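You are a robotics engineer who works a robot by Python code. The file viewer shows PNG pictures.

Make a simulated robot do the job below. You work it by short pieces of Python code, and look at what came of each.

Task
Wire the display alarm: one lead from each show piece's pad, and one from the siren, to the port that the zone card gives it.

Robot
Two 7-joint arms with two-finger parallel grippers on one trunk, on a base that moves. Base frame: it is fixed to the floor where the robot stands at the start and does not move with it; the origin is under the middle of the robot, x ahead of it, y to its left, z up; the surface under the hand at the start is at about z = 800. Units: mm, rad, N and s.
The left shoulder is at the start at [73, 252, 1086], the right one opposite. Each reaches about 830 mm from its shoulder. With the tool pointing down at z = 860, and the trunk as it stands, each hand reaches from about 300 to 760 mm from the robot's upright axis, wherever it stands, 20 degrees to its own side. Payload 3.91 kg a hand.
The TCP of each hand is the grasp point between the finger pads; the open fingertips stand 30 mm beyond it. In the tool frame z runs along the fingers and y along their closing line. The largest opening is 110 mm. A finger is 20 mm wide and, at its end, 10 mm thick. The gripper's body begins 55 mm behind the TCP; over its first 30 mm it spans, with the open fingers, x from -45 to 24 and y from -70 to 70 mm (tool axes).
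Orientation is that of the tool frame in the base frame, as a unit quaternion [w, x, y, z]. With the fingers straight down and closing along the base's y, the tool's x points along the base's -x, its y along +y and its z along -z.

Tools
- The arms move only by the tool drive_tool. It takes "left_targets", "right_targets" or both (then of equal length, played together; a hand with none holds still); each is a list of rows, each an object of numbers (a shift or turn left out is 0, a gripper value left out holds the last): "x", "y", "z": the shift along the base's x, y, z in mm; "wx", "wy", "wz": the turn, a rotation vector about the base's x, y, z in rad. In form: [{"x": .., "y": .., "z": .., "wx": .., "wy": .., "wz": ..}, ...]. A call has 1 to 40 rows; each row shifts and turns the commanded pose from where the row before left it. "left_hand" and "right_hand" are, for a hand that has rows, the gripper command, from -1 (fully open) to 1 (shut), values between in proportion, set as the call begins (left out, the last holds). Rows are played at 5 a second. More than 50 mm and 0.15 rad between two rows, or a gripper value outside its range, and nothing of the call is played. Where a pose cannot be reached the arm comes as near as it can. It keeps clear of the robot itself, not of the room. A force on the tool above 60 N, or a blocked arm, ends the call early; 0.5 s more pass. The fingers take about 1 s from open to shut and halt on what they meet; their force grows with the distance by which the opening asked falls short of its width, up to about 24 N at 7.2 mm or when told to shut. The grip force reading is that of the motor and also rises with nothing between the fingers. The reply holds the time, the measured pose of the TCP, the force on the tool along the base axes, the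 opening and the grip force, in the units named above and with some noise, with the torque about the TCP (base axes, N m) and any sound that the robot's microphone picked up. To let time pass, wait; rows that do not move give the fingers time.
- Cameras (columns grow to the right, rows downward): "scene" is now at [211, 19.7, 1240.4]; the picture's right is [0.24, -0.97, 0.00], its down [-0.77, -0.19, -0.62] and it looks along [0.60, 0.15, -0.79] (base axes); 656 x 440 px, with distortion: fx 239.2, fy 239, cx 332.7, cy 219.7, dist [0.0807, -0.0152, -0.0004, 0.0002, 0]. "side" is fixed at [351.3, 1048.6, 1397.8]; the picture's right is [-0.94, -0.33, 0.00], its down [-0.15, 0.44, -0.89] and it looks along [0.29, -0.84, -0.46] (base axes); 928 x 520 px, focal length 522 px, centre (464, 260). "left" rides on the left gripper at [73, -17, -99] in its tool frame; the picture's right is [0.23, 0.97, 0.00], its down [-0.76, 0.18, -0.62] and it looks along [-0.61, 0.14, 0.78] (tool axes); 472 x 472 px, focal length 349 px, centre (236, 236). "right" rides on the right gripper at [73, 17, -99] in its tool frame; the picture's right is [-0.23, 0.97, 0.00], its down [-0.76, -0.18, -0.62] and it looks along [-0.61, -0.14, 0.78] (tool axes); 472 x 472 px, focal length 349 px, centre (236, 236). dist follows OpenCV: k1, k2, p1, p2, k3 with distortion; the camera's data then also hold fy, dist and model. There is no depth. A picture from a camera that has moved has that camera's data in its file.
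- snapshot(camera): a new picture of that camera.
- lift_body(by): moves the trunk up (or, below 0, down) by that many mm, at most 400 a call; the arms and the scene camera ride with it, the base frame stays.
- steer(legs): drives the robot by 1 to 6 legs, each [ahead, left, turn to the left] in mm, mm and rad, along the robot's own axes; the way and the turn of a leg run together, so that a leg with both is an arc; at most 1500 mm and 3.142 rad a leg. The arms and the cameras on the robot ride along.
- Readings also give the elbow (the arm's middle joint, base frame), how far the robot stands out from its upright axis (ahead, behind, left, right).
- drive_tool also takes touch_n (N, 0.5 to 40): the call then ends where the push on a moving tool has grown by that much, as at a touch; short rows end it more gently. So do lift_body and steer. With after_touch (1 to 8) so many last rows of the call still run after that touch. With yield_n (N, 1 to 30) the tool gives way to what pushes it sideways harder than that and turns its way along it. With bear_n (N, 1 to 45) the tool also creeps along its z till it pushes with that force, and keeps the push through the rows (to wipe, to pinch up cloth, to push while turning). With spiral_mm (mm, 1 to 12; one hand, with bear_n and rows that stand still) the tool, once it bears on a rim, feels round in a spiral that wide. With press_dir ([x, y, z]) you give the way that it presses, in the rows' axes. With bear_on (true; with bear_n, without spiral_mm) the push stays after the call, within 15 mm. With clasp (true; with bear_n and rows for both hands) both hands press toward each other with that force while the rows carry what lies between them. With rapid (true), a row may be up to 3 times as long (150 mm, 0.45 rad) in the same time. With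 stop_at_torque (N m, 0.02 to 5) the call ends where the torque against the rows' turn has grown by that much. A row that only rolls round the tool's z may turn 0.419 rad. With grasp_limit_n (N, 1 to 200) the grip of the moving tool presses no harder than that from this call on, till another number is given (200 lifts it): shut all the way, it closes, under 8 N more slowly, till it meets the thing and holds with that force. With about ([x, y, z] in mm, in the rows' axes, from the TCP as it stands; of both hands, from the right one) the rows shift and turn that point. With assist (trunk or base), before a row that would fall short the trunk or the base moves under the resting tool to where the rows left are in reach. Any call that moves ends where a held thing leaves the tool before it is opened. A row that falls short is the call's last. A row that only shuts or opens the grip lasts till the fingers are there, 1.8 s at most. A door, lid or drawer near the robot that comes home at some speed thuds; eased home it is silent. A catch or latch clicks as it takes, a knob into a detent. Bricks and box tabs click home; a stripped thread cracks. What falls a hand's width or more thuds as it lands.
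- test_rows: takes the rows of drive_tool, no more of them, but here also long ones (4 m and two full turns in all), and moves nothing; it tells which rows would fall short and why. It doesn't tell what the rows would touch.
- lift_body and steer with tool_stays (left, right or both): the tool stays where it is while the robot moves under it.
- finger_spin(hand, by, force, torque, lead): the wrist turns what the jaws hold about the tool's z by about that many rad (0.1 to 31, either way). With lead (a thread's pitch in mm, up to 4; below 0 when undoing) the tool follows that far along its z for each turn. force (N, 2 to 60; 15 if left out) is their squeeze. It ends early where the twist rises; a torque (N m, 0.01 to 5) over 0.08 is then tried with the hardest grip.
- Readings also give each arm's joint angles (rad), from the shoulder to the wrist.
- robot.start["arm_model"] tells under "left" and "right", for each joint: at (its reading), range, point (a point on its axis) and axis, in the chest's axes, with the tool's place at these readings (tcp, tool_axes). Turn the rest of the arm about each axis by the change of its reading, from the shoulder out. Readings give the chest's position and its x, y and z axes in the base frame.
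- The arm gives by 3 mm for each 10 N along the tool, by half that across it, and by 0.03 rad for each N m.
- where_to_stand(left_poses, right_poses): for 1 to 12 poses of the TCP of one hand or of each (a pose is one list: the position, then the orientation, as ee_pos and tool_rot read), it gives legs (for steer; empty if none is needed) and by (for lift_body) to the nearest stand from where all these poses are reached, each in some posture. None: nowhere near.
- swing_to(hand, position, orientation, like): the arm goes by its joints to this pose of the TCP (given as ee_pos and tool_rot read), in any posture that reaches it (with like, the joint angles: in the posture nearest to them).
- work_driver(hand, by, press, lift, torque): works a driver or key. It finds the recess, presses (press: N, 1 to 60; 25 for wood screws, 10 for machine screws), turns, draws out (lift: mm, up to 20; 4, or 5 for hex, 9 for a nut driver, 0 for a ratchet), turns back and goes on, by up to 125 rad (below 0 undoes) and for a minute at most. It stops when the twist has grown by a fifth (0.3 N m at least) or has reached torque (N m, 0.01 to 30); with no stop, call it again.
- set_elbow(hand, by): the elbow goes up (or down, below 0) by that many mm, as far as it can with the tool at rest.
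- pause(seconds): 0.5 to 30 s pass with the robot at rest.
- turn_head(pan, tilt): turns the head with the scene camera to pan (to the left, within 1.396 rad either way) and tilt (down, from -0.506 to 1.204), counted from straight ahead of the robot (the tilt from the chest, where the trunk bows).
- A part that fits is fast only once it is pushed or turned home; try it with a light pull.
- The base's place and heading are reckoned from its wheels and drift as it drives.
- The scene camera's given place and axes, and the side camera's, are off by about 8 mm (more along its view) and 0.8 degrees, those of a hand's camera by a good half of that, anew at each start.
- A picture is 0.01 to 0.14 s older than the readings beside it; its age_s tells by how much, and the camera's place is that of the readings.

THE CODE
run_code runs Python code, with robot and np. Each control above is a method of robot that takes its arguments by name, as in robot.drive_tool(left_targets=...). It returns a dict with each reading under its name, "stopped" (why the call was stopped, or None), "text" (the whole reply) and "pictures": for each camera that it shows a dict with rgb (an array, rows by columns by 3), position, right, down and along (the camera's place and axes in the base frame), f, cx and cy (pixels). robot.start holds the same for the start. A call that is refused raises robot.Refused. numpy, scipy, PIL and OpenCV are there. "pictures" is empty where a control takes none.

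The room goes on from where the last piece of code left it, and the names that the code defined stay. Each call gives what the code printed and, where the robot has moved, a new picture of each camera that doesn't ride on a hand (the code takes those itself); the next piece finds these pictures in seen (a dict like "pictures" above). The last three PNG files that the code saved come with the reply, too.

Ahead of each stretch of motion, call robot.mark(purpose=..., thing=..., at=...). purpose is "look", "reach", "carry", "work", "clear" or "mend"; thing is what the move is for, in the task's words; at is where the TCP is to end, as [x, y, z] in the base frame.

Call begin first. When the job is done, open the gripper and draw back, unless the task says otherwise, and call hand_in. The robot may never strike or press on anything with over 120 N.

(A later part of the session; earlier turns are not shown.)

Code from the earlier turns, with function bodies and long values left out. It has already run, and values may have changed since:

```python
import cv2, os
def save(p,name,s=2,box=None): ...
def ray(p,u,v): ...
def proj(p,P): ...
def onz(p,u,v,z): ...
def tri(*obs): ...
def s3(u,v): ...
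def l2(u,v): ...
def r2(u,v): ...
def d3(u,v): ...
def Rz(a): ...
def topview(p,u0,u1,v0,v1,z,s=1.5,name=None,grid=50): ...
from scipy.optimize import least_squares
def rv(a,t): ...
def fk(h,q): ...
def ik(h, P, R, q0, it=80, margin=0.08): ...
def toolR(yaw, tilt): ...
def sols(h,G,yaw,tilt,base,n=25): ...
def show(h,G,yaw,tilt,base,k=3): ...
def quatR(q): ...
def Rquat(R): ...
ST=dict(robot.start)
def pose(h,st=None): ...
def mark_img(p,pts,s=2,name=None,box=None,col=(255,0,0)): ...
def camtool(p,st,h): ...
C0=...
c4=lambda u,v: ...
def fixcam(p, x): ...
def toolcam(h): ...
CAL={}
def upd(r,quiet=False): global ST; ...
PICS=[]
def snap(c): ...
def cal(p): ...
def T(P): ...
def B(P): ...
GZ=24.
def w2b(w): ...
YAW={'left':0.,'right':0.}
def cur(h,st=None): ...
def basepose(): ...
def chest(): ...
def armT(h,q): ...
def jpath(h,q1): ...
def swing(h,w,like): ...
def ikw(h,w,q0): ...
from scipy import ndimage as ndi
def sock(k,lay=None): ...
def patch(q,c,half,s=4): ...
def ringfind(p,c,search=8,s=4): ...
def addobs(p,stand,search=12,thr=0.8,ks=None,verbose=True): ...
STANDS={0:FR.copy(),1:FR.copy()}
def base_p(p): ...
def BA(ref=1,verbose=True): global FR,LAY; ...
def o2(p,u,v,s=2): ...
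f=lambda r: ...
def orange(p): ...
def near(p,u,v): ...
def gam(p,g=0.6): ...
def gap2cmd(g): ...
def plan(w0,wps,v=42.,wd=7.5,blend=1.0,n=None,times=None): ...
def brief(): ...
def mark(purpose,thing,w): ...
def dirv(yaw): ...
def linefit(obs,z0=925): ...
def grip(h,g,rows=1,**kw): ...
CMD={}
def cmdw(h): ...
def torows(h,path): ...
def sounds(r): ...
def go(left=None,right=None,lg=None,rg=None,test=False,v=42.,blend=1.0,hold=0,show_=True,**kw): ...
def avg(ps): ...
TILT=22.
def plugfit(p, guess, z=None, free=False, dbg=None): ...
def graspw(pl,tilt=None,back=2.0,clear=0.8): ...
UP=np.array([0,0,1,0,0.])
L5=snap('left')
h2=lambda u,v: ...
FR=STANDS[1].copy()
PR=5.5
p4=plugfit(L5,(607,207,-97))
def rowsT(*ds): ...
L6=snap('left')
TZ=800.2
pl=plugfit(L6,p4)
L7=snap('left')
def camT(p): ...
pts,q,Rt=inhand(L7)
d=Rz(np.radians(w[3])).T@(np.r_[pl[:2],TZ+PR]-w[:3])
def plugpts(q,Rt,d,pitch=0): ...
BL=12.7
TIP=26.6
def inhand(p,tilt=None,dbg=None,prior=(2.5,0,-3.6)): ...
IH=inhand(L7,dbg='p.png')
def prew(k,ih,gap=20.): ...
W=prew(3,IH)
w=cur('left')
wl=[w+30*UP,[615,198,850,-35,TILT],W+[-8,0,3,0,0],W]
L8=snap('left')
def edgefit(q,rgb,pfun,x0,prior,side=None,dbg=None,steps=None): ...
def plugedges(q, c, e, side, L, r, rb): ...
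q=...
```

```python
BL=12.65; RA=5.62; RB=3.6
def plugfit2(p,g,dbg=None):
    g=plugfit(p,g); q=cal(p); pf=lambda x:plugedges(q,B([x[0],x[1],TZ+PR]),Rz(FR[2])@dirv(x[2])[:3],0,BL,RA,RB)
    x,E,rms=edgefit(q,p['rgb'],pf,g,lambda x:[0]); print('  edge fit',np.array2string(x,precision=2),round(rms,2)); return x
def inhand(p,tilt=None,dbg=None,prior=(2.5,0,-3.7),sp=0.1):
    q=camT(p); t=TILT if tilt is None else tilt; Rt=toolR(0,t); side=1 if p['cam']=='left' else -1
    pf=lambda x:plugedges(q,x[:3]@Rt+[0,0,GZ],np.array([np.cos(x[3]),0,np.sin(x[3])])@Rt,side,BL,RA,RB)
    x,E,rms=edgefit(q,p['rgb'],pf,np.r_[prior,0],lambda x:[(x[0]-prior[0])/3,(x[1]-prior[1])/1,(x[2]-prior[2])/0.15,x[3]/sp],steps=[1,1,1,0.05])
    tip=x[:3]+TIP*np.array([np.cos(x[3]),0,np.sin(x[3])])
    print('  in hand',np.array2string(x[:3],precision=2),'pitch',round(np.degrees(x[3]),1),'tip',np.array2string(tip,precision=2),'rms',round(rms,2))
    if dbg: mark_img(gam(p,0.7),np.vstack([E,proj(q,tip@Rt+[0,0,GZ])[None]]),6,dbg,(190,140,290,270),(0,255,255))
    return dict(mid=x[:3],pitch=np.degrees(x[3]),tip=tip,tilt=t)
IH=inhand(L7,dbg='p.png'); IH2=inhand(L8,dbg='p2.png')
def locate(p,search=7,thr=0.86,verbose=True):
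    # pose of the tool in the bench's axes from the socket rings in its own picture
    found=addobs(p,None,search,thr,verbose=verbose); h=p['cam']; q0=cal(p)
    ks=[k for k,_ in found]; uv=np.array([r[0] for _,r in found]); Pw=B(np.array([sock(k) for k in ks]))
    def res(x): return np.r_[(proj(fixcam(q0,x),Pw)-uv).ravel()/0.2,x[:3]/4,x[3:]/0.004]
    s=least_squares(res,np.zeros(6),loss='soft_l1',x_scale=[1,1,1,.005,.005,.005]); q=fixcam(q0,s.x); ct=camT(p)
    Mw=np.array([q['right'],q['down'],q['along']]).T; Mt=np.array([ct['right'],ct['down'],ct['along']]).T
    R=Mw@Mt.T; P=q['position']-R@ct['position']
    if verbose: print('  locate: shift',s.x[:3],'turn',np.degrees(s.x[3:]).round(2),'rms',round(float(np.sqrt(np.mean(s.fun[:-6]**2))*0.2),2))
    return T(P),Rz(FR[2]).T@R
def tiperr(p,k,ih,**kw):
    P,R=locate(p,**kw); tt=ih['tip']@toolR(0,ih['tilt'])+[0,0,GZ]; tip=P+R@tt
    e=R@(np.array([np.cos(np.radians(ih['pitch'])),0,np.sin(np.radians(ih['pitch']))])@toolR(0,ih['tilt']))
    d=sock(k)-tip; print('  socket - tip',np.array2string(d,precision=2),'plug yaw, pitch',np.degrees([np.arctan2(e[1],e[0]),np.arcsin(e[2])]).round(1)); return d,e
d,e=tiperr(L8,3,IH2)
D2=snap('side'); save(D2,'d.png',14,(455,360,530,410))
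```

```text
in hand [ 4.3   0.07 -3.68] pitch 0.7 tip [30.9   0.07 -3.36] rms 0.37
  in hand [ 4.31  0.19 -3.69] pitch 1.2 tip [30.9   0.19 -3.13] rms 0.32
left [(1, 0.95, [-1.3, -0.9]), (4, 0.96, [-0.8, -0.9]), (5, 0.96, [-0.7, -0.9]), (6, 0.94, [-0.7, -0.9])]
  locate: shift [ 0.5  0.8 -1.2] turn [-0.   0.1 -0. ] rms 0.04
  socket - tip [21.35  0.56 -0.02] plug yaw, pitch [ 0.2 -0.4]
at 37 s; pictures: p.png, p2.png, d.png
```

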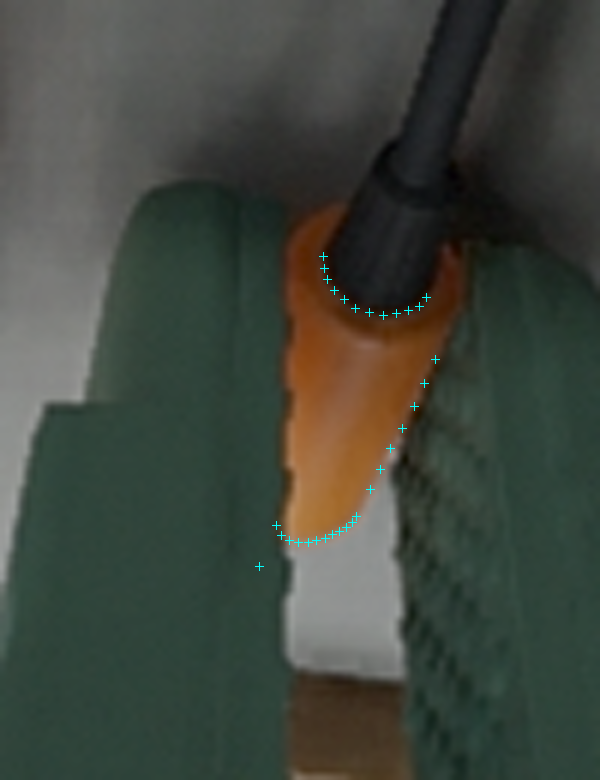

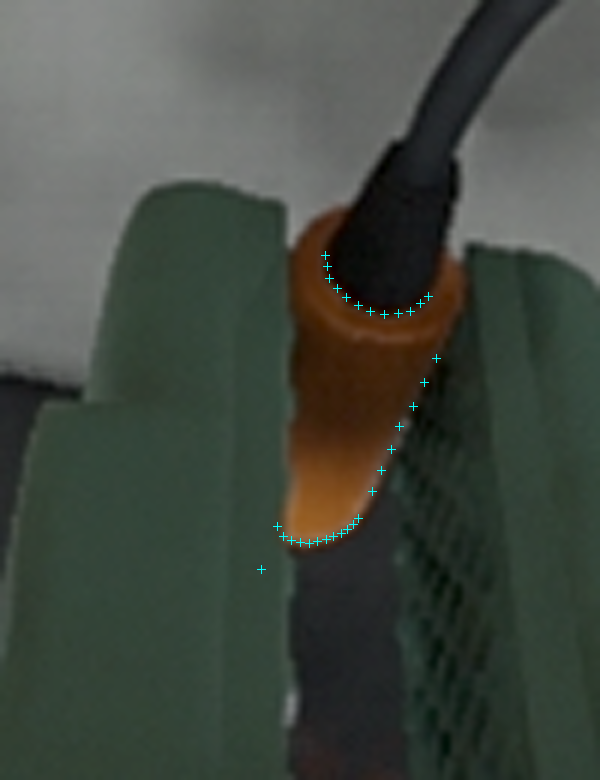

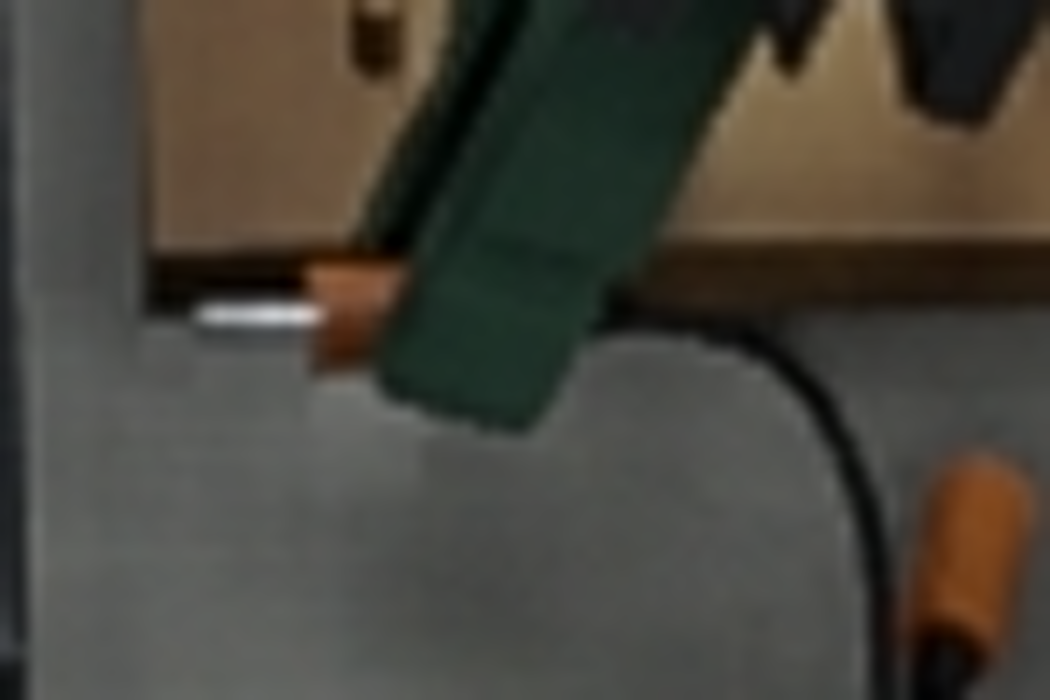

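```python
w0=cmdw('left'); m0=cur('left')
mark('work','lead for the flask, into port 3',w0+np.r_[d+[14,0,0],0,0])
r=go(left=[w0+np.r_[d-[8,0,0],0,0],w0+np.r_[d+[17,0,0],0,0]],v=5,blend=0.4,touch_n=7,hold=2)
print('depth',cur('left')-m0-np.r_[d,0,0])
L9=snap('left'); save(gam(L9,0.7),'l.png',2); IH3=inhand(L9,dbg='p2.png',prior=IH2['mid']); tiperr(L9,3,IH3)
```

```text
STOPPED: stopped in row 7 (left hand): the force on the tool changed by as much as was asked; the commanded pose now lies on the row's line, as far along as the tool got
  > stopped in row 7 (left hand): the force on the tool changed by as much as was asked; the commanded pose now lies on the row's line, as far along as the tool got
  left [657.1 188.7 834.9  -0.   20.6] open 10.8 F [-0.4  0.6  0.8] q [ 1.93  0.59 -1.45  1.49  1.13 -1.36  0.93] elb [ 365.  409. 1039.]
  right [ 560.4 -470.4 1009.6  -35.4   -0.4] open 26.1 F [ 0.  -0.2 -0.5] q [ 2.29  0.99 -1.44  1.25  1.58 -1.88  0.88] elb [ 270. -517. 1132.]
depth [-1.2  0.4  0.5 -0.1  0. ]
  in hand [ 4.31  0.18 -3.69] pitch 1.6 tip [30.9   0.18 -2.93] rms 0.32
left [(1, 0.95, [-1.1, -0.4]), (4, 0.95, [-0.1, -0.6]), (5, 0.95, [0.1, -0.7]), (6, 0.94, [0.3, -0.7])]
  locate: shift [-0.1  0.5 -1.8] turn [-0.   0.1 -0.1] rms 0.05
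  socket - tip [-0.38  0.04 -0.42] plug yaw, pitch [0.2 0.1]
at 39 s; pictures: scene, side, l.png, p2.png
```

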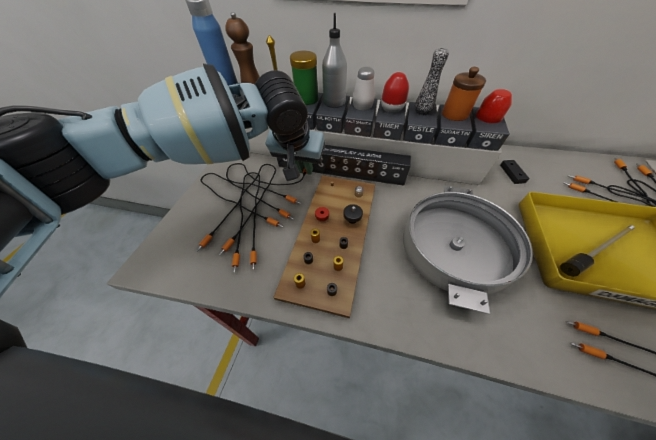

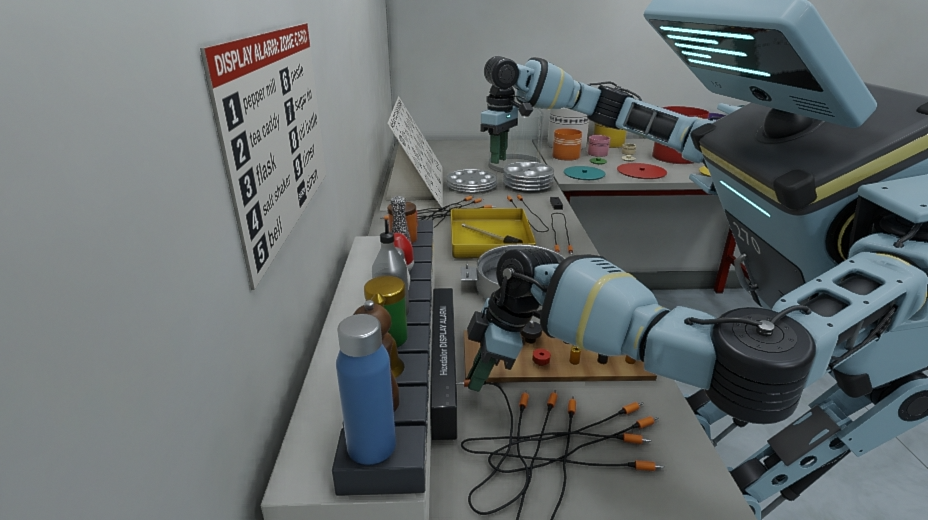

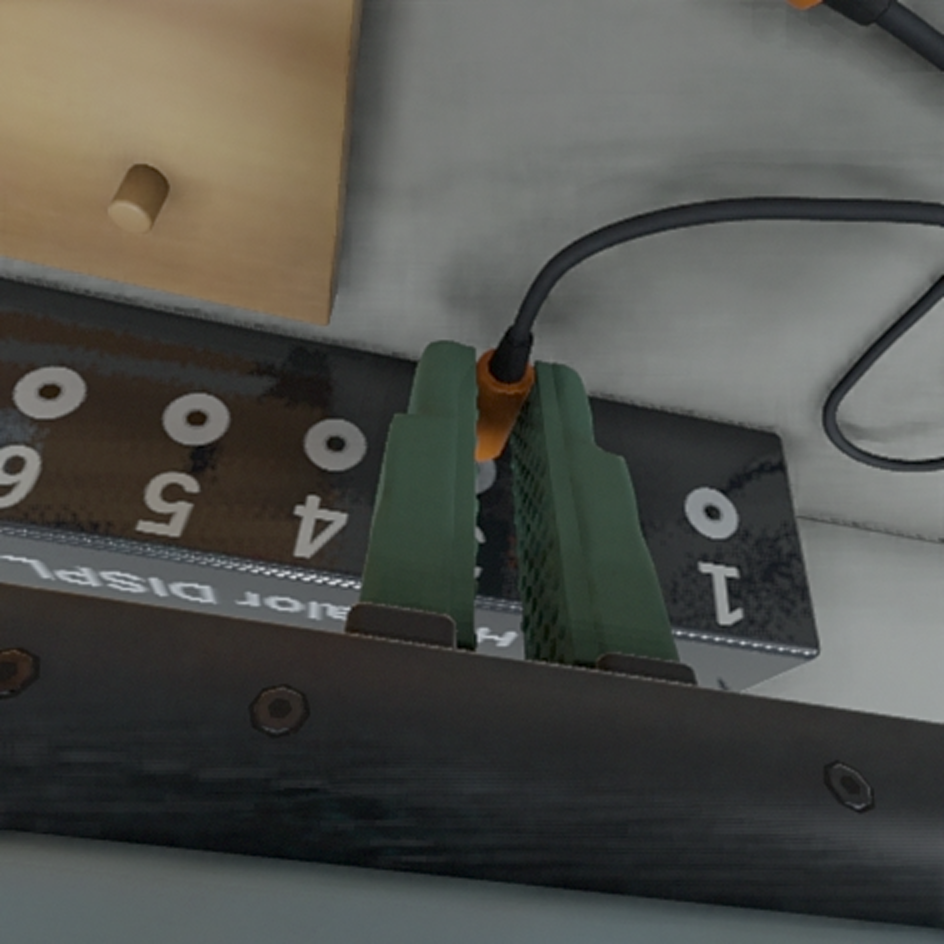

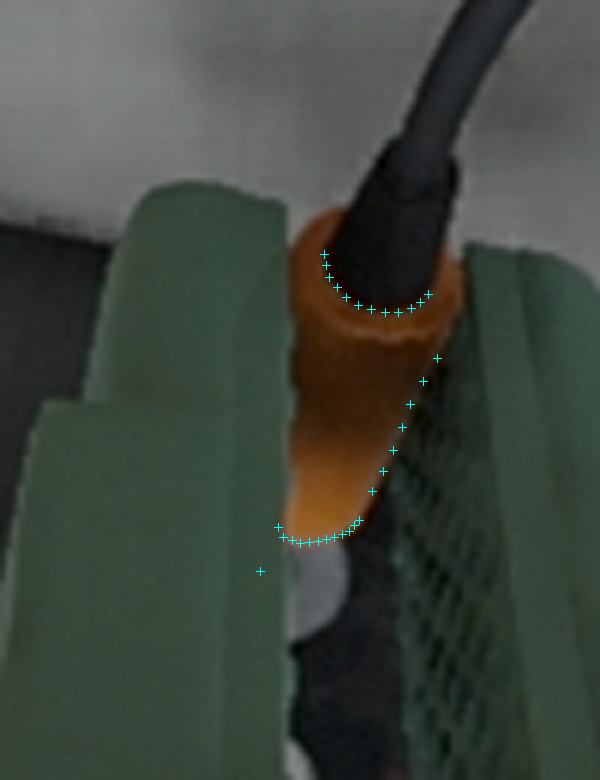

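```python
UDIR=lambda:[float(a) for a in Rz(FR[2])[:,0]]
m1=cur('left'); t0=ST['t']
r=upd(robot.drive_tool(left_targets=[dict(x=0.)]*2,bear_n=14,spiral_mm=3,press_dir=UDIR())); sounds(r); CMD.pop('left',None); brief()
print('moved',cur('left')-m1,ST['t']-t0)
L10=snap('left'); save(gam(L10,0.7),'l.png',2); IH3=inhand(L10,dbg='p2.png',prior=IH2['mid']); tiperr(L10,3,IH3)
```

```text
STOPPED: stopped in row 2 (left hand): it sank and bears again, or is held from two sides; the commanded pose is now the measured one
  > the left tool went since the first touch: [6.7, 2.2, 1.8]
  > heard: snap
  > stopped in row 2 (left hand): it sank and bears again, or is held from two sides; the commanded pose is now the measured one
  left [669.5 188.7 836.9   0.2  17. ] open 10.8 F [-2.7  0.5  1.4] q [ 1.94  0.53 -1.44  1.35  1.19 -1.4   0.84] elb [ 376.  389. 1043.]
  right [ 560.2 -470.5 1009.8  -35.4   -0.4] open 26.1 F [-0.2 -0.1 -0.2] q [ 2.29  0.99 -1.44  1.25  1.58 -1.88  0.88] elb [ 270. -517. 1132.]
moved [12.3 -0.   1.9  0.2 -3.5] 5.100000000000001
  in hand [ 4.25  0.15 -3.68] pitch 1.7 tip [30.84  0.15 -2.9 ] rms 0.28
left [(1, 0.95, [-1.3, -0.8]), (4, 0.95, [-0.1, -0.9]), (5, 0.94, [0.1, -1.0]), (6, 0.88, [0.6, -1.1])]
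  locate: shift [ 0.7  1.  -2.3] turn [ 0.  -0.1 -0.1] rms 0.11
  socket - tip [-12.02  -0.2   -0.74] plug yaw, pitch [ 0.3 -3.5]
at 44 s; pictures: scene, side, l.png, p2.png
```

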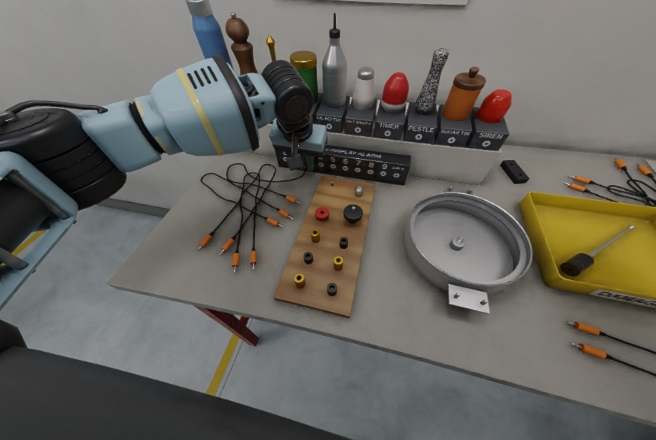

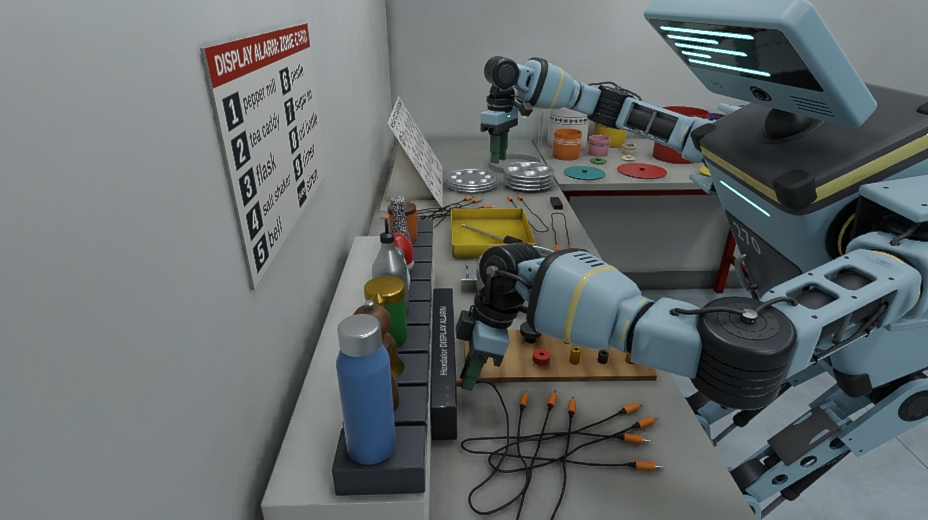

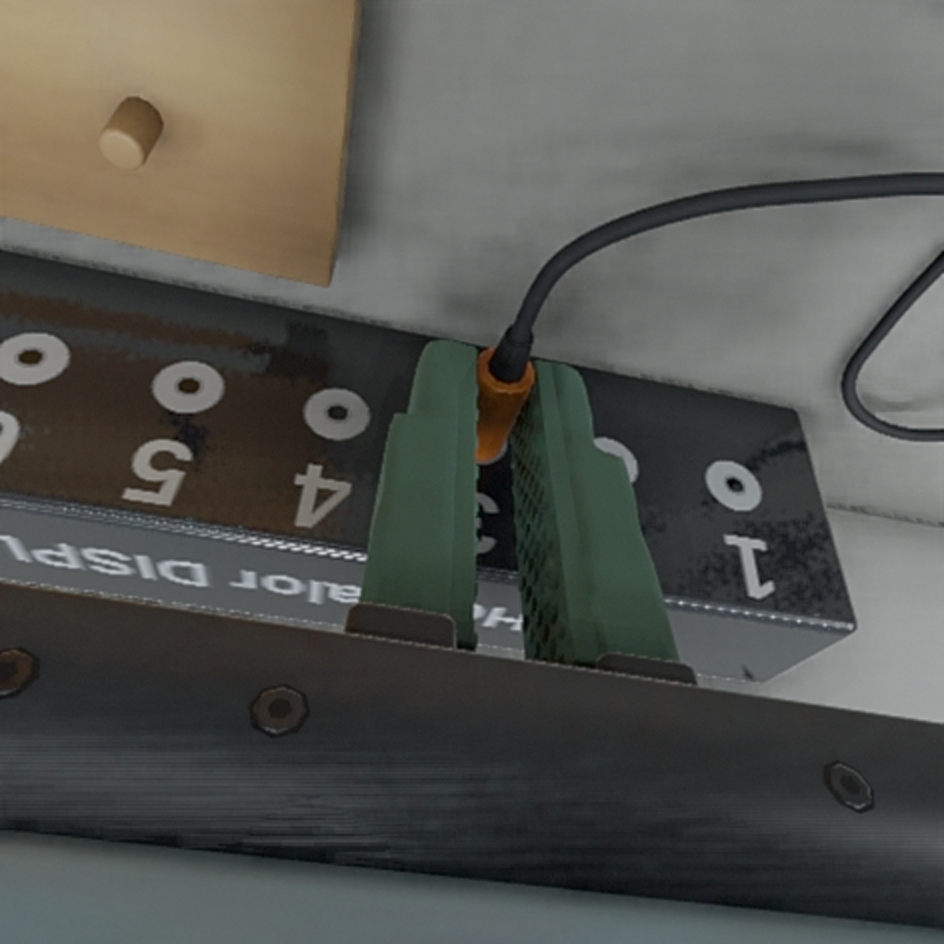

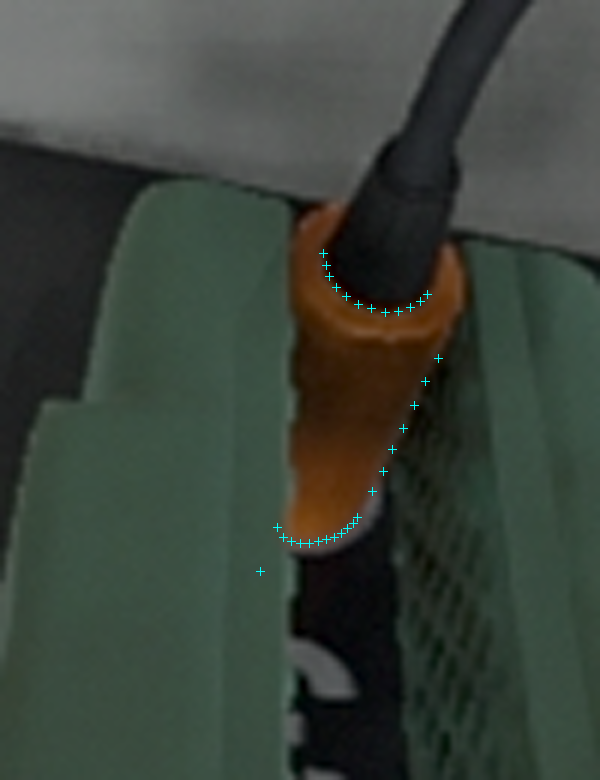

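```python
m2=cur('left'); tgt=np.array([m2[0]+4.5,m2[1],m1[2]+0.3,0,20.4])
r=go(left=[[m2[0]+0.5,m2[1],m1[2]+0.3,0,20.4],tgt],v=1.5,blend=0.3,touch_n=14,hold=2)
print('moved',cur('left')-m1,ST['left_moment'])
L10=snap('left'); IH3=inhand(L10,dbg='p2.png',prior=IH2['mid']); tiperr(L10,3,IH3)
D2=snap('side'); save(gam(D2),'d.png',14,(440,360,515,410))
```

```text
left [669.5 188.3 835.8   0.2  19.8] open 10.8 F [-13.4   2.7   3.6] q [ 1.92  0.56 -1.44  1.4   1.15 -1.36  0.87] elb [ 368.  397. 1034.]
  right [ 558.7 -471.5 1009.8  -35.4   -0.2] open 26.1 F [-0.1 -0.5  0.6] q [ 2.29  0.99 -1.44  1.25  1.58 -1.88  0.88] elb [ 270. -517. 1132.]
moved [12.4 -0.4  0.9  0.2 -0.8] [-0.03, 0.23, 0.04]
  in hand [ 4.29  0.14 -3.68] pitch 1.8 tip [30.88  0.14 -2.86] rms 0.29
left [(1, 0.95, [-0.6, -0.3]), (4, 0.95, [0.2, -0.2]), (5, 0.95, [0.3, -0.2]), (6, 0.9, [0.8, -0.3])]
  locate: shift [ 0.3  0.3 -1.4] turn [ 0.  -0.1 -0. ] rms 0.09
  socket - tip [-12.79  -0.18  -0.99] plug yaw, pitch [ 0.1 -0.6]
at 46 s; pictures: scene, side, p2.png, d.png
```

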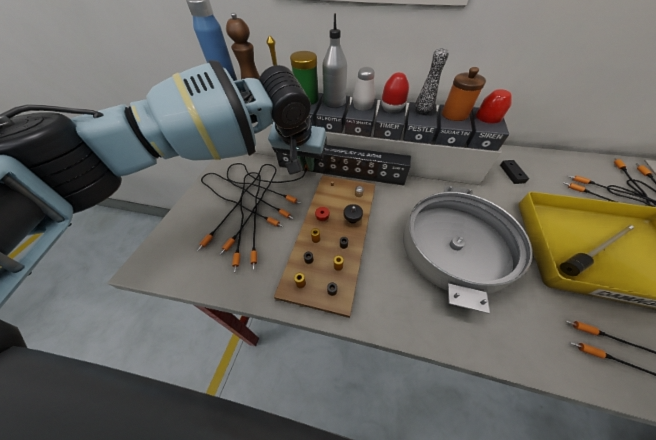

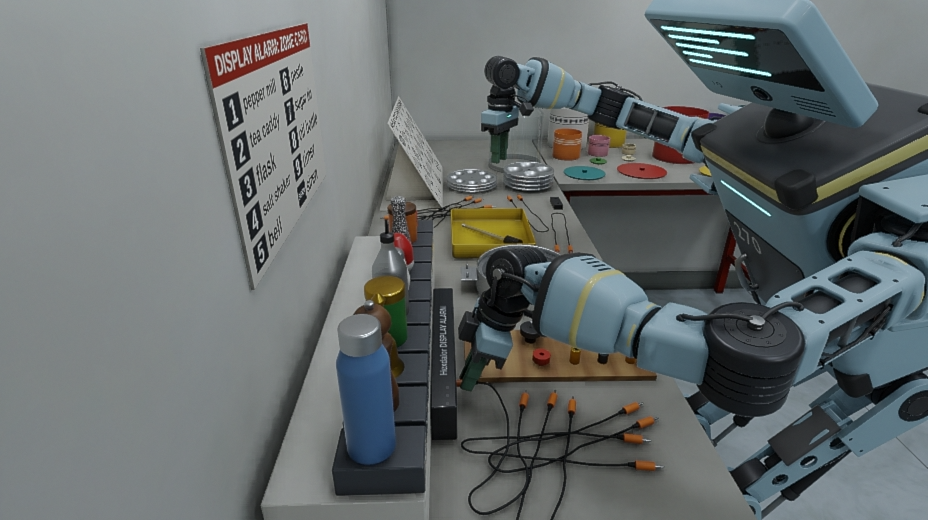

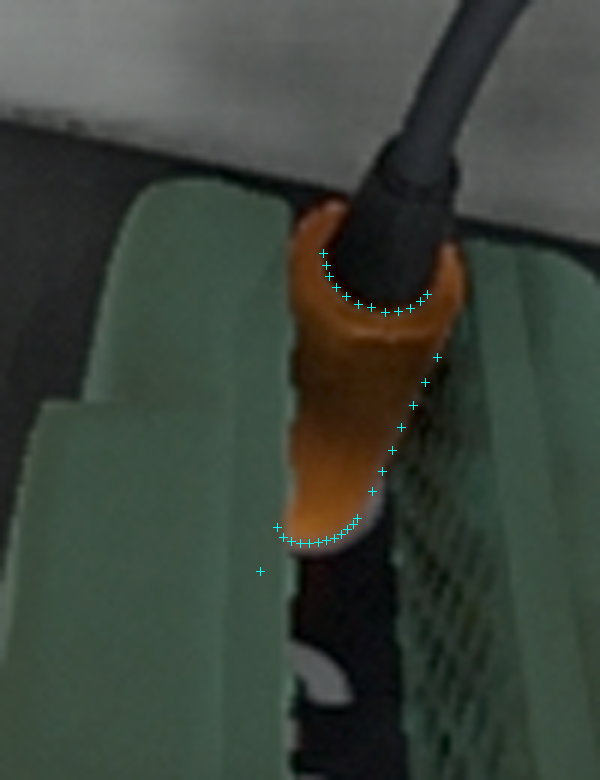

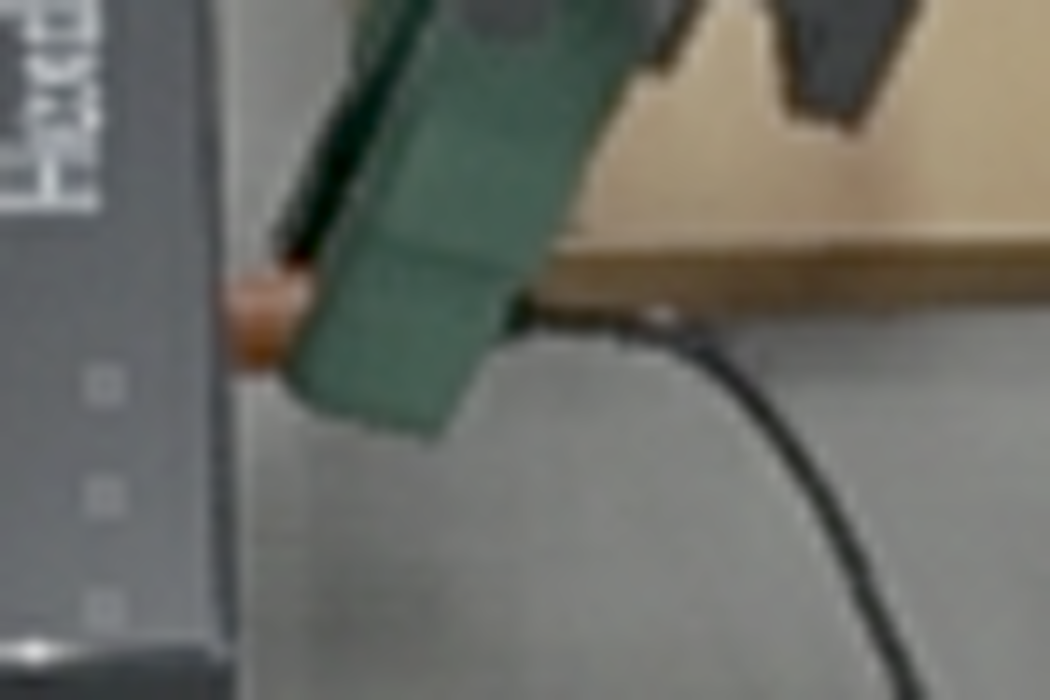

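```python
BIAS={'left':np.array([-12.8,-0.15,-0.9]),'right':np.array([-12.8,0,-0.9])}
w=cmdw('left'); print(w)
r=go(left=w+[-5.3,0,0.3,0,0],v=3,blend=0.3,hold=3)
L11=snap('left'); tiperr(L11,3,IH3)
```

```text
[674.  188.7 835.2   0.   20.4]
  left [669.5 188.4 835.5   0.3  20.7] open 10.8 F [0.4 0.4 0.8] q [ 1.92  0.57 -1.43  1.42  1.14 -1.35  0.89] elb [ 371.  402. 1037.]
  right [ 559.8 -470.5 1009.1  -35.4   -0.4] open 26.1 F [-0.5 -0.2  0.4] q [ 2.29  0.99 -1.44  1.25  1.58 -1.88  0.88] elb [ 270. -517. 1132.]
left [(1, 0.95, [-0.4, -1.0]), (4, 0.95, [0.2, -1.0]), (5, 0.95, [0.2, -1.0]), (6, 0.9, [0.5, -1.1])]
  locate: shift [ 0.   0.9 -1.4] turn [ 0. -0. -0.] rms 0.1
  socket - tip [-12.78  -0.21  -1.06] plug yaw, pitch [0.1 0.2]
at 47 s; pictures: scene, side
```

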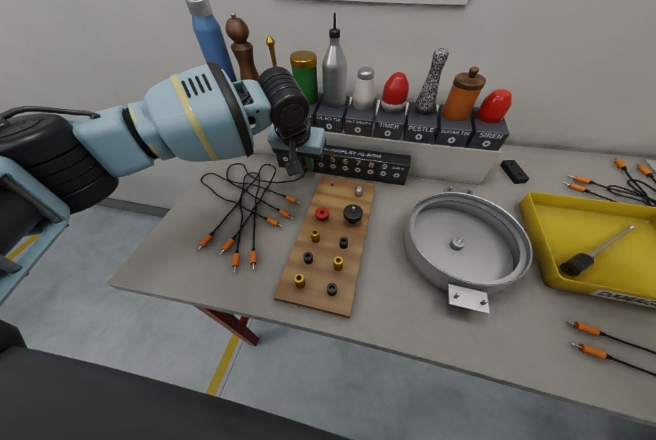

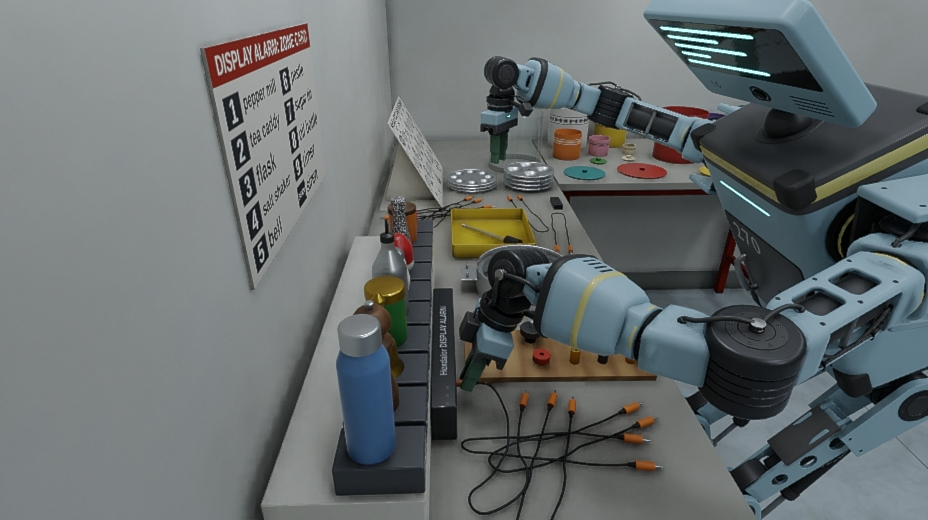

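```python
w=cmdw('left')
r=go(left=w+[-1.0,0,0,0,0],v=3,blend=0.3,hold=3)
L11=snap('left'); tiperr(L11,3,IH3)
```

```text
left [670.1 189.4 834.8   0.2  20.8] open 10.8 F [2.2 0.3 2.2] q [ 1.92  0.57 -1.43  1.42  1.13 -1.35  0.89] elb [ 371.  401. 1037.]
  right [ 559.9 -470.4 1009.   -35.4   -0.4] open 26.1 F [ 0.1  0.5 -0.5] q [ 2.29  0.99 -1.44  1.25  1.58 -1.88  0.88] elb [ 270. -517. 1132.]
left [(1, 0.95, [-1.4, -0.4]), (4, 0.94, [0.3, -0.6]), (5, 0.94, [0.7, -0.6]), (6, 0.89, [1.4, -0.8])]
  locate: shift [ 0.6  0.7 -3. ] turn [ 0.  -0.1 -0.1] rms 0.11
  socket - tip [-12.78  -0.19  -1.07] plug yaw, pitch [0.2 0.4]
at 48 s; pictures: scene, side
```

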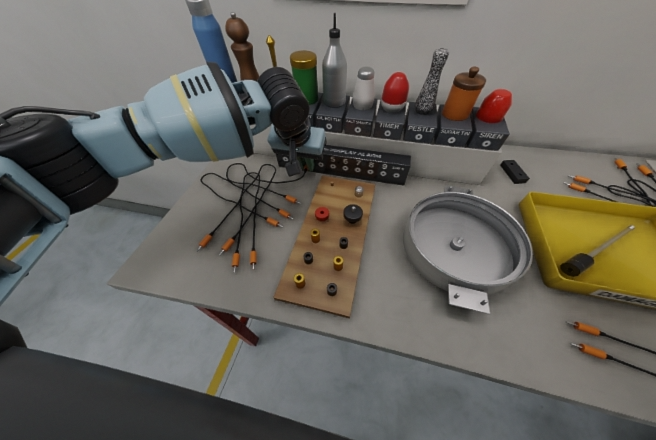

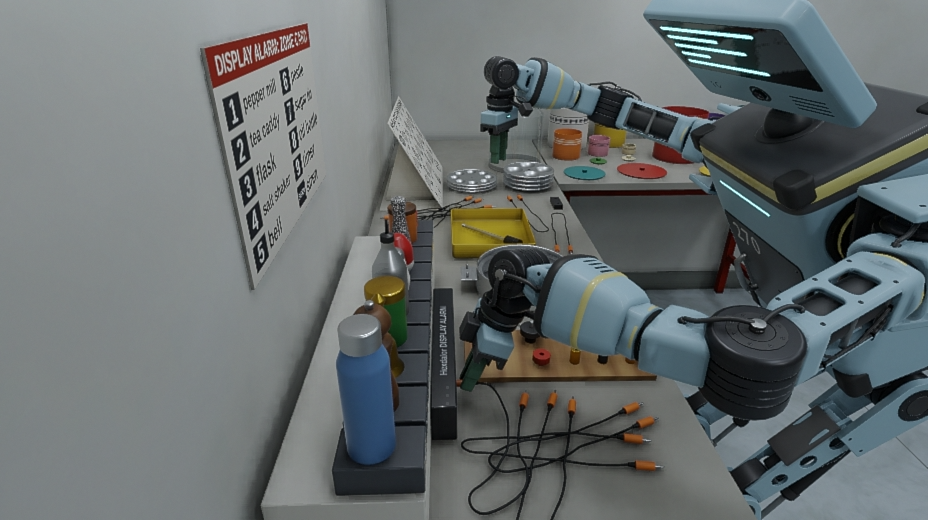

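```python
def toolz(w): return toolR(w[3],w[4])[:,2]
def backoff(w,d=28): return w-np.r_[toolz(w)*d,0,0]
w=cmdw('left'); G=graspw((577,212,-103.5),clear=0,back=3)
mark('clear','lead for the flask',backoff(w)); grip('left',22)
mark('reach','other plug of the lead for the flask',G)
r=go(left=[backoff(w,32),[612,205,868,-55,TILT],G+32*UP],hold=1)
L12=snap('left'); save(gam(L12,0.7),'l.png',2); pl=plugfit2(L12,(577,212,-103.5))
```

```text
left open 22.0 grip 0.1 F [-0.5 -0.4  0.5] t 48.6
  left [ 579.6  216.2  840.8 -103.3   22. ] open 22.0 F [ 0.3 -0.4 -1.1] q [ 1.86  0.76 -1.33  1.42  1.73 -1.46 -1.17] elb [ 335.  455. 1028.]
  right [ 559.9 -470.4 1008.9  -35.4   -0.4] open 26.1 F [ 0.5 -0.2  0. ] q [ 2.29  0.99 -1.44  1.25  1.58 -1.88  0.88] elb [ 268. -516. 1132.]
  plug [ 576.81  204.94 -107.11    5.63   24.36] rms 0.53
  edge fit [ 577.04  205.38 -107.57] 0.21
at 52 s; pictures: scene, side, l.png
```

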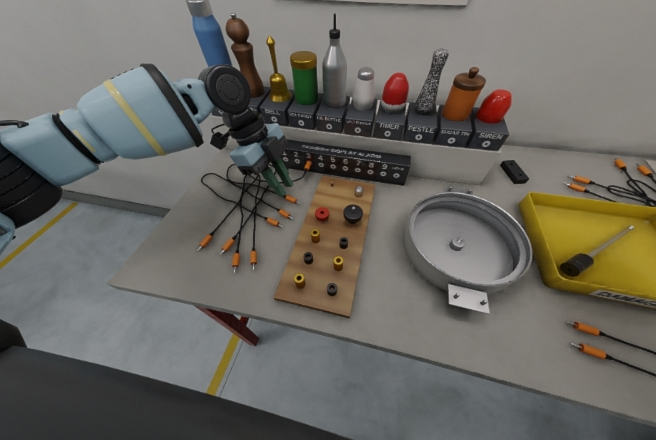

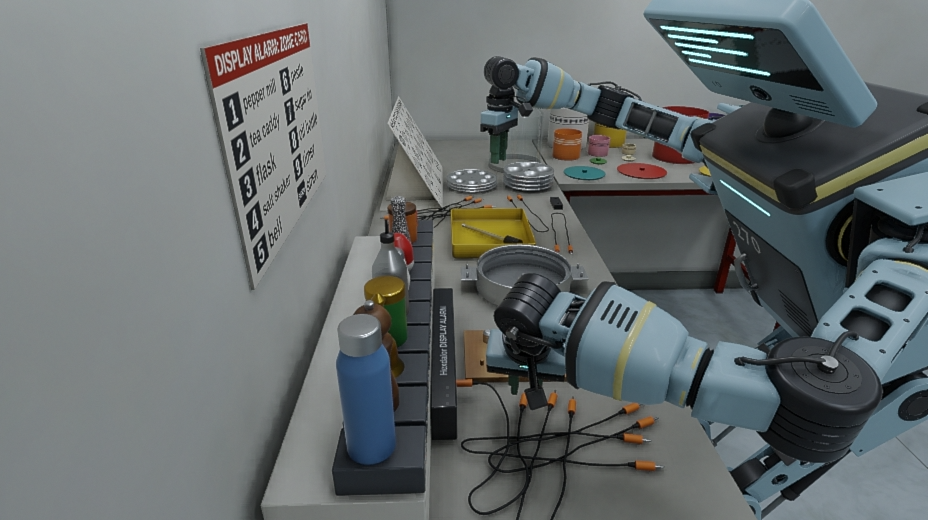

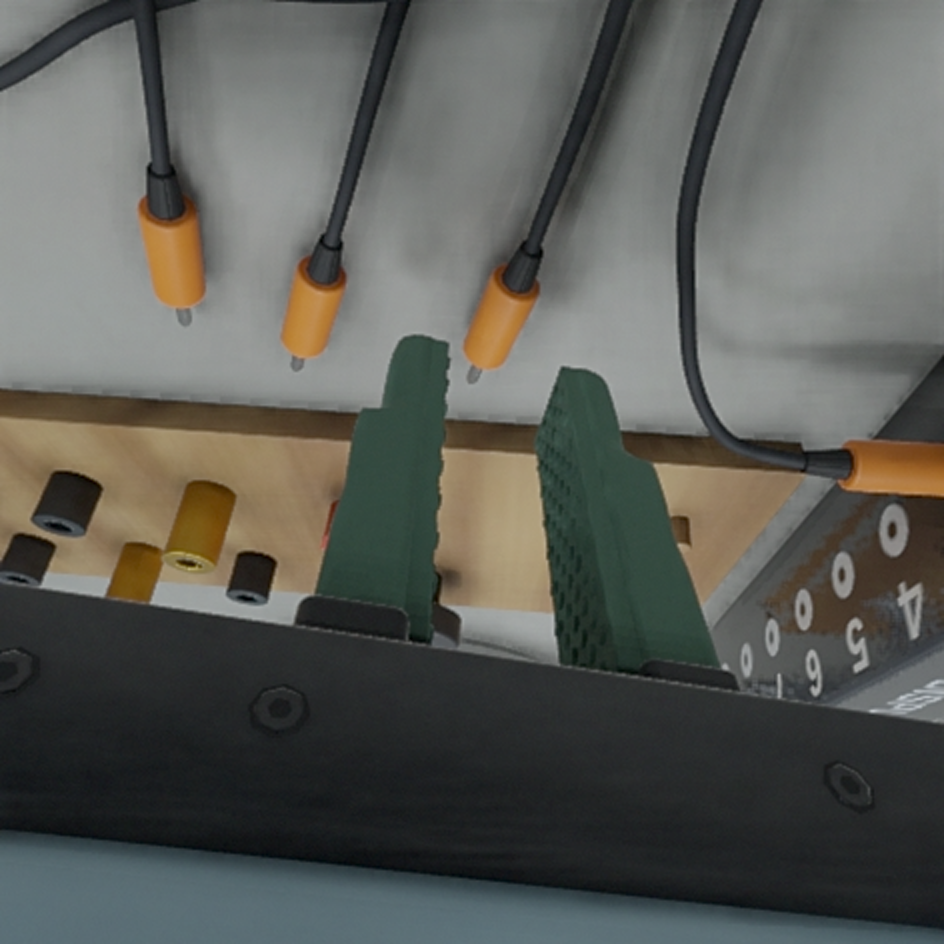

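```python
def handT(p):
    c,M=C0[p['cam']]; U,_,Vt=np.linalg.svd(M); M=U@Vt; Mw=np.array([p['right'],p['down'],p['along']]).T; R=Mw@M.T; P=p['position']-R@c
    return cur(p['cam'],{p['cam']+'_ee_pos':P,p['cam']+'_tool_rot':Rquat(R)})
for i in range(4): print(handT(snap('left')))
print(handT(L12),cmdw('left'),cur('left'))
for p in (L5,L6,L7,L8,L9,L10,L11): print(handT(p)-cur('left',p['st']))
```

```text
[ 578.3  215.8  840.  -103.5   21.8]
[ 578.3  215.8  840.  -103.5   21.8]
[ 578.3  215.8  840.  -103.5   21.8]
[ 578.3  215.8  840.  -103.5   21.8]
[ 578.3  215.8  840.  -103.5   21.8] [ 577.7  214.9  841.5 -103.5   22. ] [ 579.6  216.2  840.8 -103.3   22. ]
[-0.1  1.4 -0.9 -0.  -0.2]
[ 0.7 -0.1 -1.7  0.  -0.2]
[-0.2 -0.3 -1.4 -0.  -0.1]
[-1.9 -0.4 -0.4 -0.  -0.2]
[ 0.2 -0.2 -0.7  0.  -0.1]
[ 0.1  0.7 -0.4  0.  -0.1]
[ 0.6 -0.5 -0.8  0.1 -0.1]
at 52 s; pictures: none, as the robot has not moved
```

```python
for h in('left','right'):
    seen_t=set(); cs=[];Ms=[]
    for p in PICS:
        if p['cam']==h and p['st']['t'] not in seen_t:
            seen_t.add(p['st']['t']); c,M=camtool(p,p['st'],h); cs.append(c); Ms.append(M)
    U,_,Vt=np.linalg.svd(np.mean(Ms,0)); print(h,len(cs),np.mean(cs,0),np.std(cs,0)); print(np.array2string((U@Vt).T,precision=4))
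    C0[h]=(np.mean(cs,0),U@Vt)
cm=(C0['left'][0]*2+C0['right'][0]*[1,-1,1])/3; print(cm); C0['left']=(cm,C0['left'][1]); C0['right']=(cm*[1,-1,1],C0['right'][1])
addobs(L8,1,5,0.9); addobs(L12,1,6,0.9); BA(); FR=STANDS[1].copy()
print(handT(L6),handT(L7),handT(L12),cmdw('left'))
IH3=inhand(L11); d,e=tiperr(L11,3,IH3); BIAS['left']=d
```

```text
left 15 [ 73.5 -16.4 -98.7] [0.6 0.7 0.9]
[[ 0.227   0.9739  0.0001]
 [-0.7619  0.1776 -0.6228]
 [-0.6066  0.1413  0.7824]]
right 7 [ 74.7  17.7 -98.9] [0.6 0.9 0.5]
[[-0.2266  0.974  -0.0002]
 [-0.7621 -0.1774 -0.6227]
 [-0.6065 -0.141   0.7825]]
[ 73.9 -16.9 -98.8]
left [(1, 0.95, [-1.3, -0.9]), (4, 0.96, [-0.8, -0.9]), (5, 0.96, [-0.7, -0.9]), (6, 0.94, [-0.7, -0.9])]
left [(4, 0.96, [-1.8, -1.5]), (5, 0.97, [-2.1, -1.6]), (6, 0.97, [-2.6, -1.7]), (7, 0.95, [-3.2, -1.6]), (8, 0.96, [-4.1, -1.7])]
LAY [686.55 253.56  31.91 832.39 726.4  419.55  68.8  916.13] sd [0.45 1.08 0.04 0.42 0.45 1.12 0.08 0.44]
left [-3.3 -3.3  1.5] [ 0.49 -0.59 -0.05] sd [0.4 0.3 0.4]
right [-0.8 -1.3  4.3] [ 0.05 -0.13  0.1 ] sd [0.4 0.4 0.5]
scene [ 1.6 -2.9  6.9] [-0.71  0.16  0.58] sd [1.4 2.7 1.1]
stand 0 [ 1.4 -1. ] 21.05
stand 1 [-0. -0.] 21.3
rms [0.04, 0.04, 0.05, 0.03, 0.04, 0.06, 0.04, 0.06, 0.06, 0.06, 0.07] cost 47.5
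[608.7 210.6 809.3 -96.9  21.9] [608.8 210.3 809.6 -96.9  21.9] [ 578.1  216.2  841.5 -103.4   22. ] [ 577.7  214.9  841.5 -103.5   22. ]
  in hand [ 4.2   0.26 -3.68] pitch 1.6 tip [30.79  0.26 -2.92] rms 0.36
left [(1, 0.95, [-0.6, 0.0]), (4, 0.94, [0.8, -0.0]), (5, 0.95, [1.2, -0.0]), (6, 0.89, [1.8, -0.2])]
  locate: shift [ 0.2  0.2 -2.4] turn [ 0.  -0.2 -0.1] rms 0.11
  socket - tip [-13.16  -0.28  -0.85] plug yaw, pitch [0.2 0.4]
at 52 s; pictures: none, as the robot has not moved
```

```python
def rawgo(h,path,**kw):
    r=upd(robot.drive_tool(**{h+'_targets':torows(h,path)},**kw)); YAW[h]=path[-1][3]
    for l in r['text'].split('\n'):
        if l.startswith('heard'): print('  >',l)
    if r.get('stopped'): CMD.pop(h,None)
    else: CMD[h]=np.array(path[-1],float)
    return r
HELD={}
def pick(h,p,guess,tilt=None,back=3.0,pl=None):
    t=TILT if tilt is None else tilt
    if pl is None: pl=plugfit2(p,guess)
    w0=cmdw(h); G=graspw(pl,t,back,0); off=w0-handT(p); off[2:]=0; G=G+np.clip(off,-1.5,1.5); G[3]+=360*round((w0[3]-G[3])/360)
    go(**{h:[G+max(9,(w0[2]-G[2])*0.45)*UP,G+7*UP]},v=22,blend=0.5,show_=False)
    r=rawgo(h,[G+z*UP for z in(4,1.8,0,-1.5,-3,-4)],touch_n=3.5)
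    print('  touch at',cur(h),'planned',G)
    c=cur(h)
    if abs(c[2]-G[2])>2.5: print('  ODD HEIGHT, not closing'); return None
    grip(h,0); q=snap(h); CMD[h]=np.r_[G[:2],handT(q)[2],G[3:]]
    HELD[h]=inhand(q,t,dbg='ih.png',prior=(back+1,0.2 if h=='left' else 0,TZ+PR-(TZ+10*np.sin(np.radians(t))+6*np.cos(np.radians(t)))+0.1)); return q
q=pick('left',L12,(577,205,-107.5))
```

```text
plug [ 576.71  203.83 -107.08    5.73   24.63] rms 0.52
  edge fit [ 576.92  204.23 -107.7 ] 0.4
STOPPED: stopped in row 6 (left hand): the force on the tool changed by as much as was asked; the commanded pose now lies on the row's line, as far along as the tool got
  touch at [ 578.1  206.4  809.6 -107.5   21.8] planned [ 577.4  205.8  809.5 -107.7   22. ]
  left open 10.6 grip 23.9 F [-0.4  0.1  0. ] t 55.3
  in hand [ 1.81  0.17 -3.7 ] pitch 1.3 tip [28.4   0.17 -3.11] rms 0.27
at 55 s; pictures: scene, side, ih.png
```

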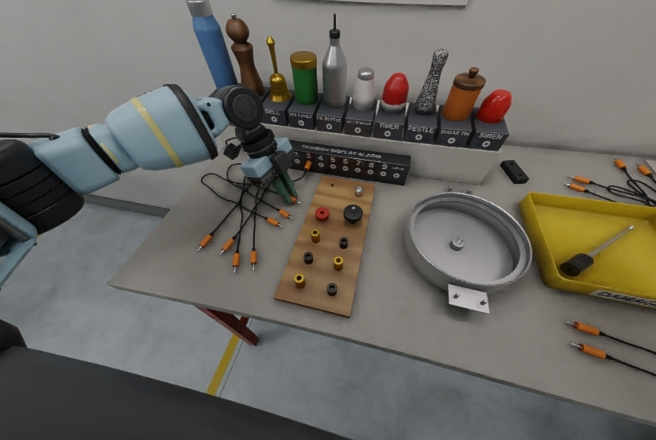

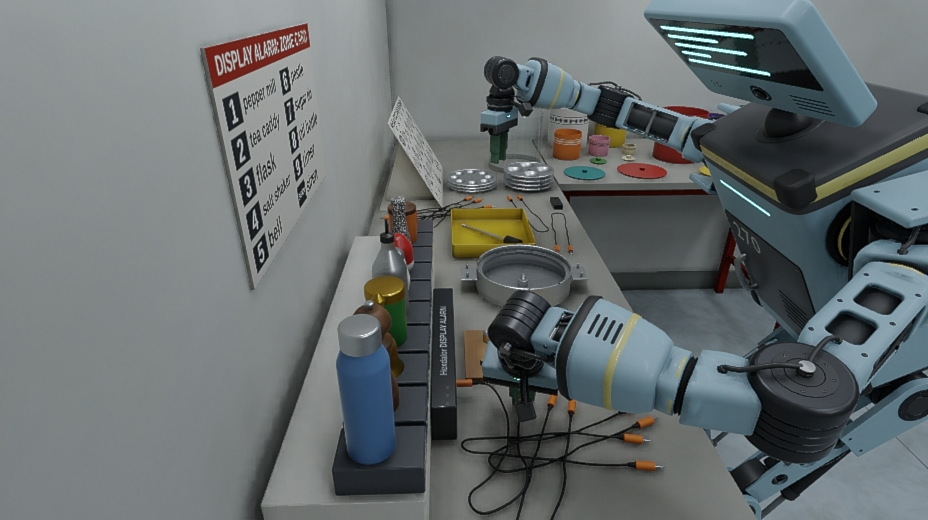

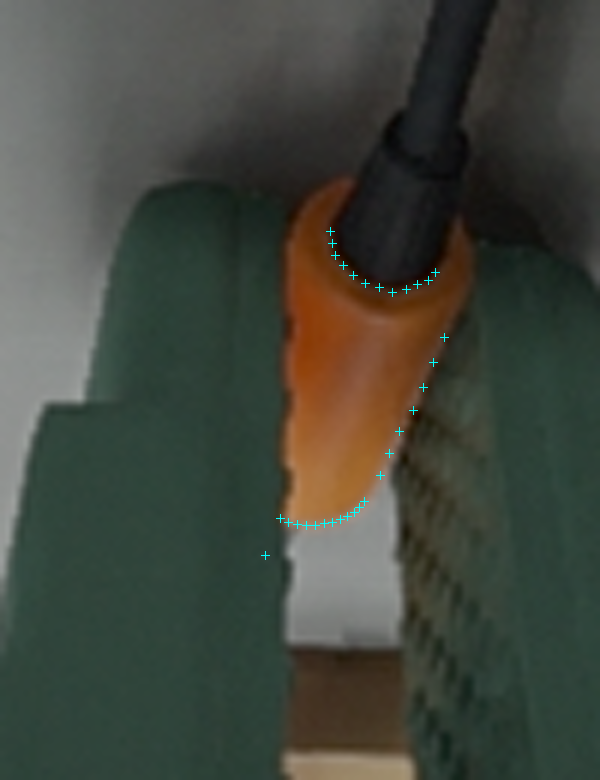

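```python
def prew(k,h,gap=16.):
    ih=HELD[h]; s_=sock(k); pit=ih['pitch']-1.3; a=np.radians(-pit); t=ih['tip']; t=np.array([t[0]*np.cos(a)-t[2]*np.sin(a),t[1],t[0]*np.sin(a)+t[2]*np.cos(a)])
    return np.r_[s_-t-[gap,BIAS[h][1],BIAS[h][2]],0,ih['tilt']-pit]
W=prew('flask','left'); w=cmdw('left')
wl=[w+[0,8,60,0,0],[600,330,935,-50,TILT],W+[-25,-5,4,0,0],W]
go(left=wl,test=True)
mark('carry',"lead for the flask, to the flask's pad",prew('flask','left',-13))
r=go(left=wl,hold=2)
q=snap('left'); save(gam(q,0.7),'l.png',2); HELD['left']=inhand(q,prior=HELD['left']['mid']); d,e=tiperr(q,'flask',HELD['left'])
```

```text
19 rows: every row is in reach
  left [681.2 422.2 921.1   0.3  21.7] open 10.6 F [ 0.2 -0.2 -0.3] q [ 2.02  0.91 -1.32  1.25  1.33 -1.37  0.35] elb [ 302.  494. 1074.]
  right [ 560.5 -469.6 1009.1  -35.3   -0.4] open 26.1 F [-0.6 -0.1  0.1] q [ 2.29  0.99 -1.44  1.25  1.58 -1.88  0.88] elb [ 271. -516. 1128.]
  in hand [ 1.65  0.22 -3.69] pitch 1.3 tip [28.25  0.22 -3.09] rms 0.27
left [('pepper mill', 0.95, [1.4, 0.6])]
  locate: shift [-1.1 -0.7 -0.5] turn [ 0. -0.  0.] rms 0.0
  socket - tip [16.57 -1.27 -1.6 ] plug yaw, pitch [0.4 1.1]
at 60 s; pictures: scene, side, l.png
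```

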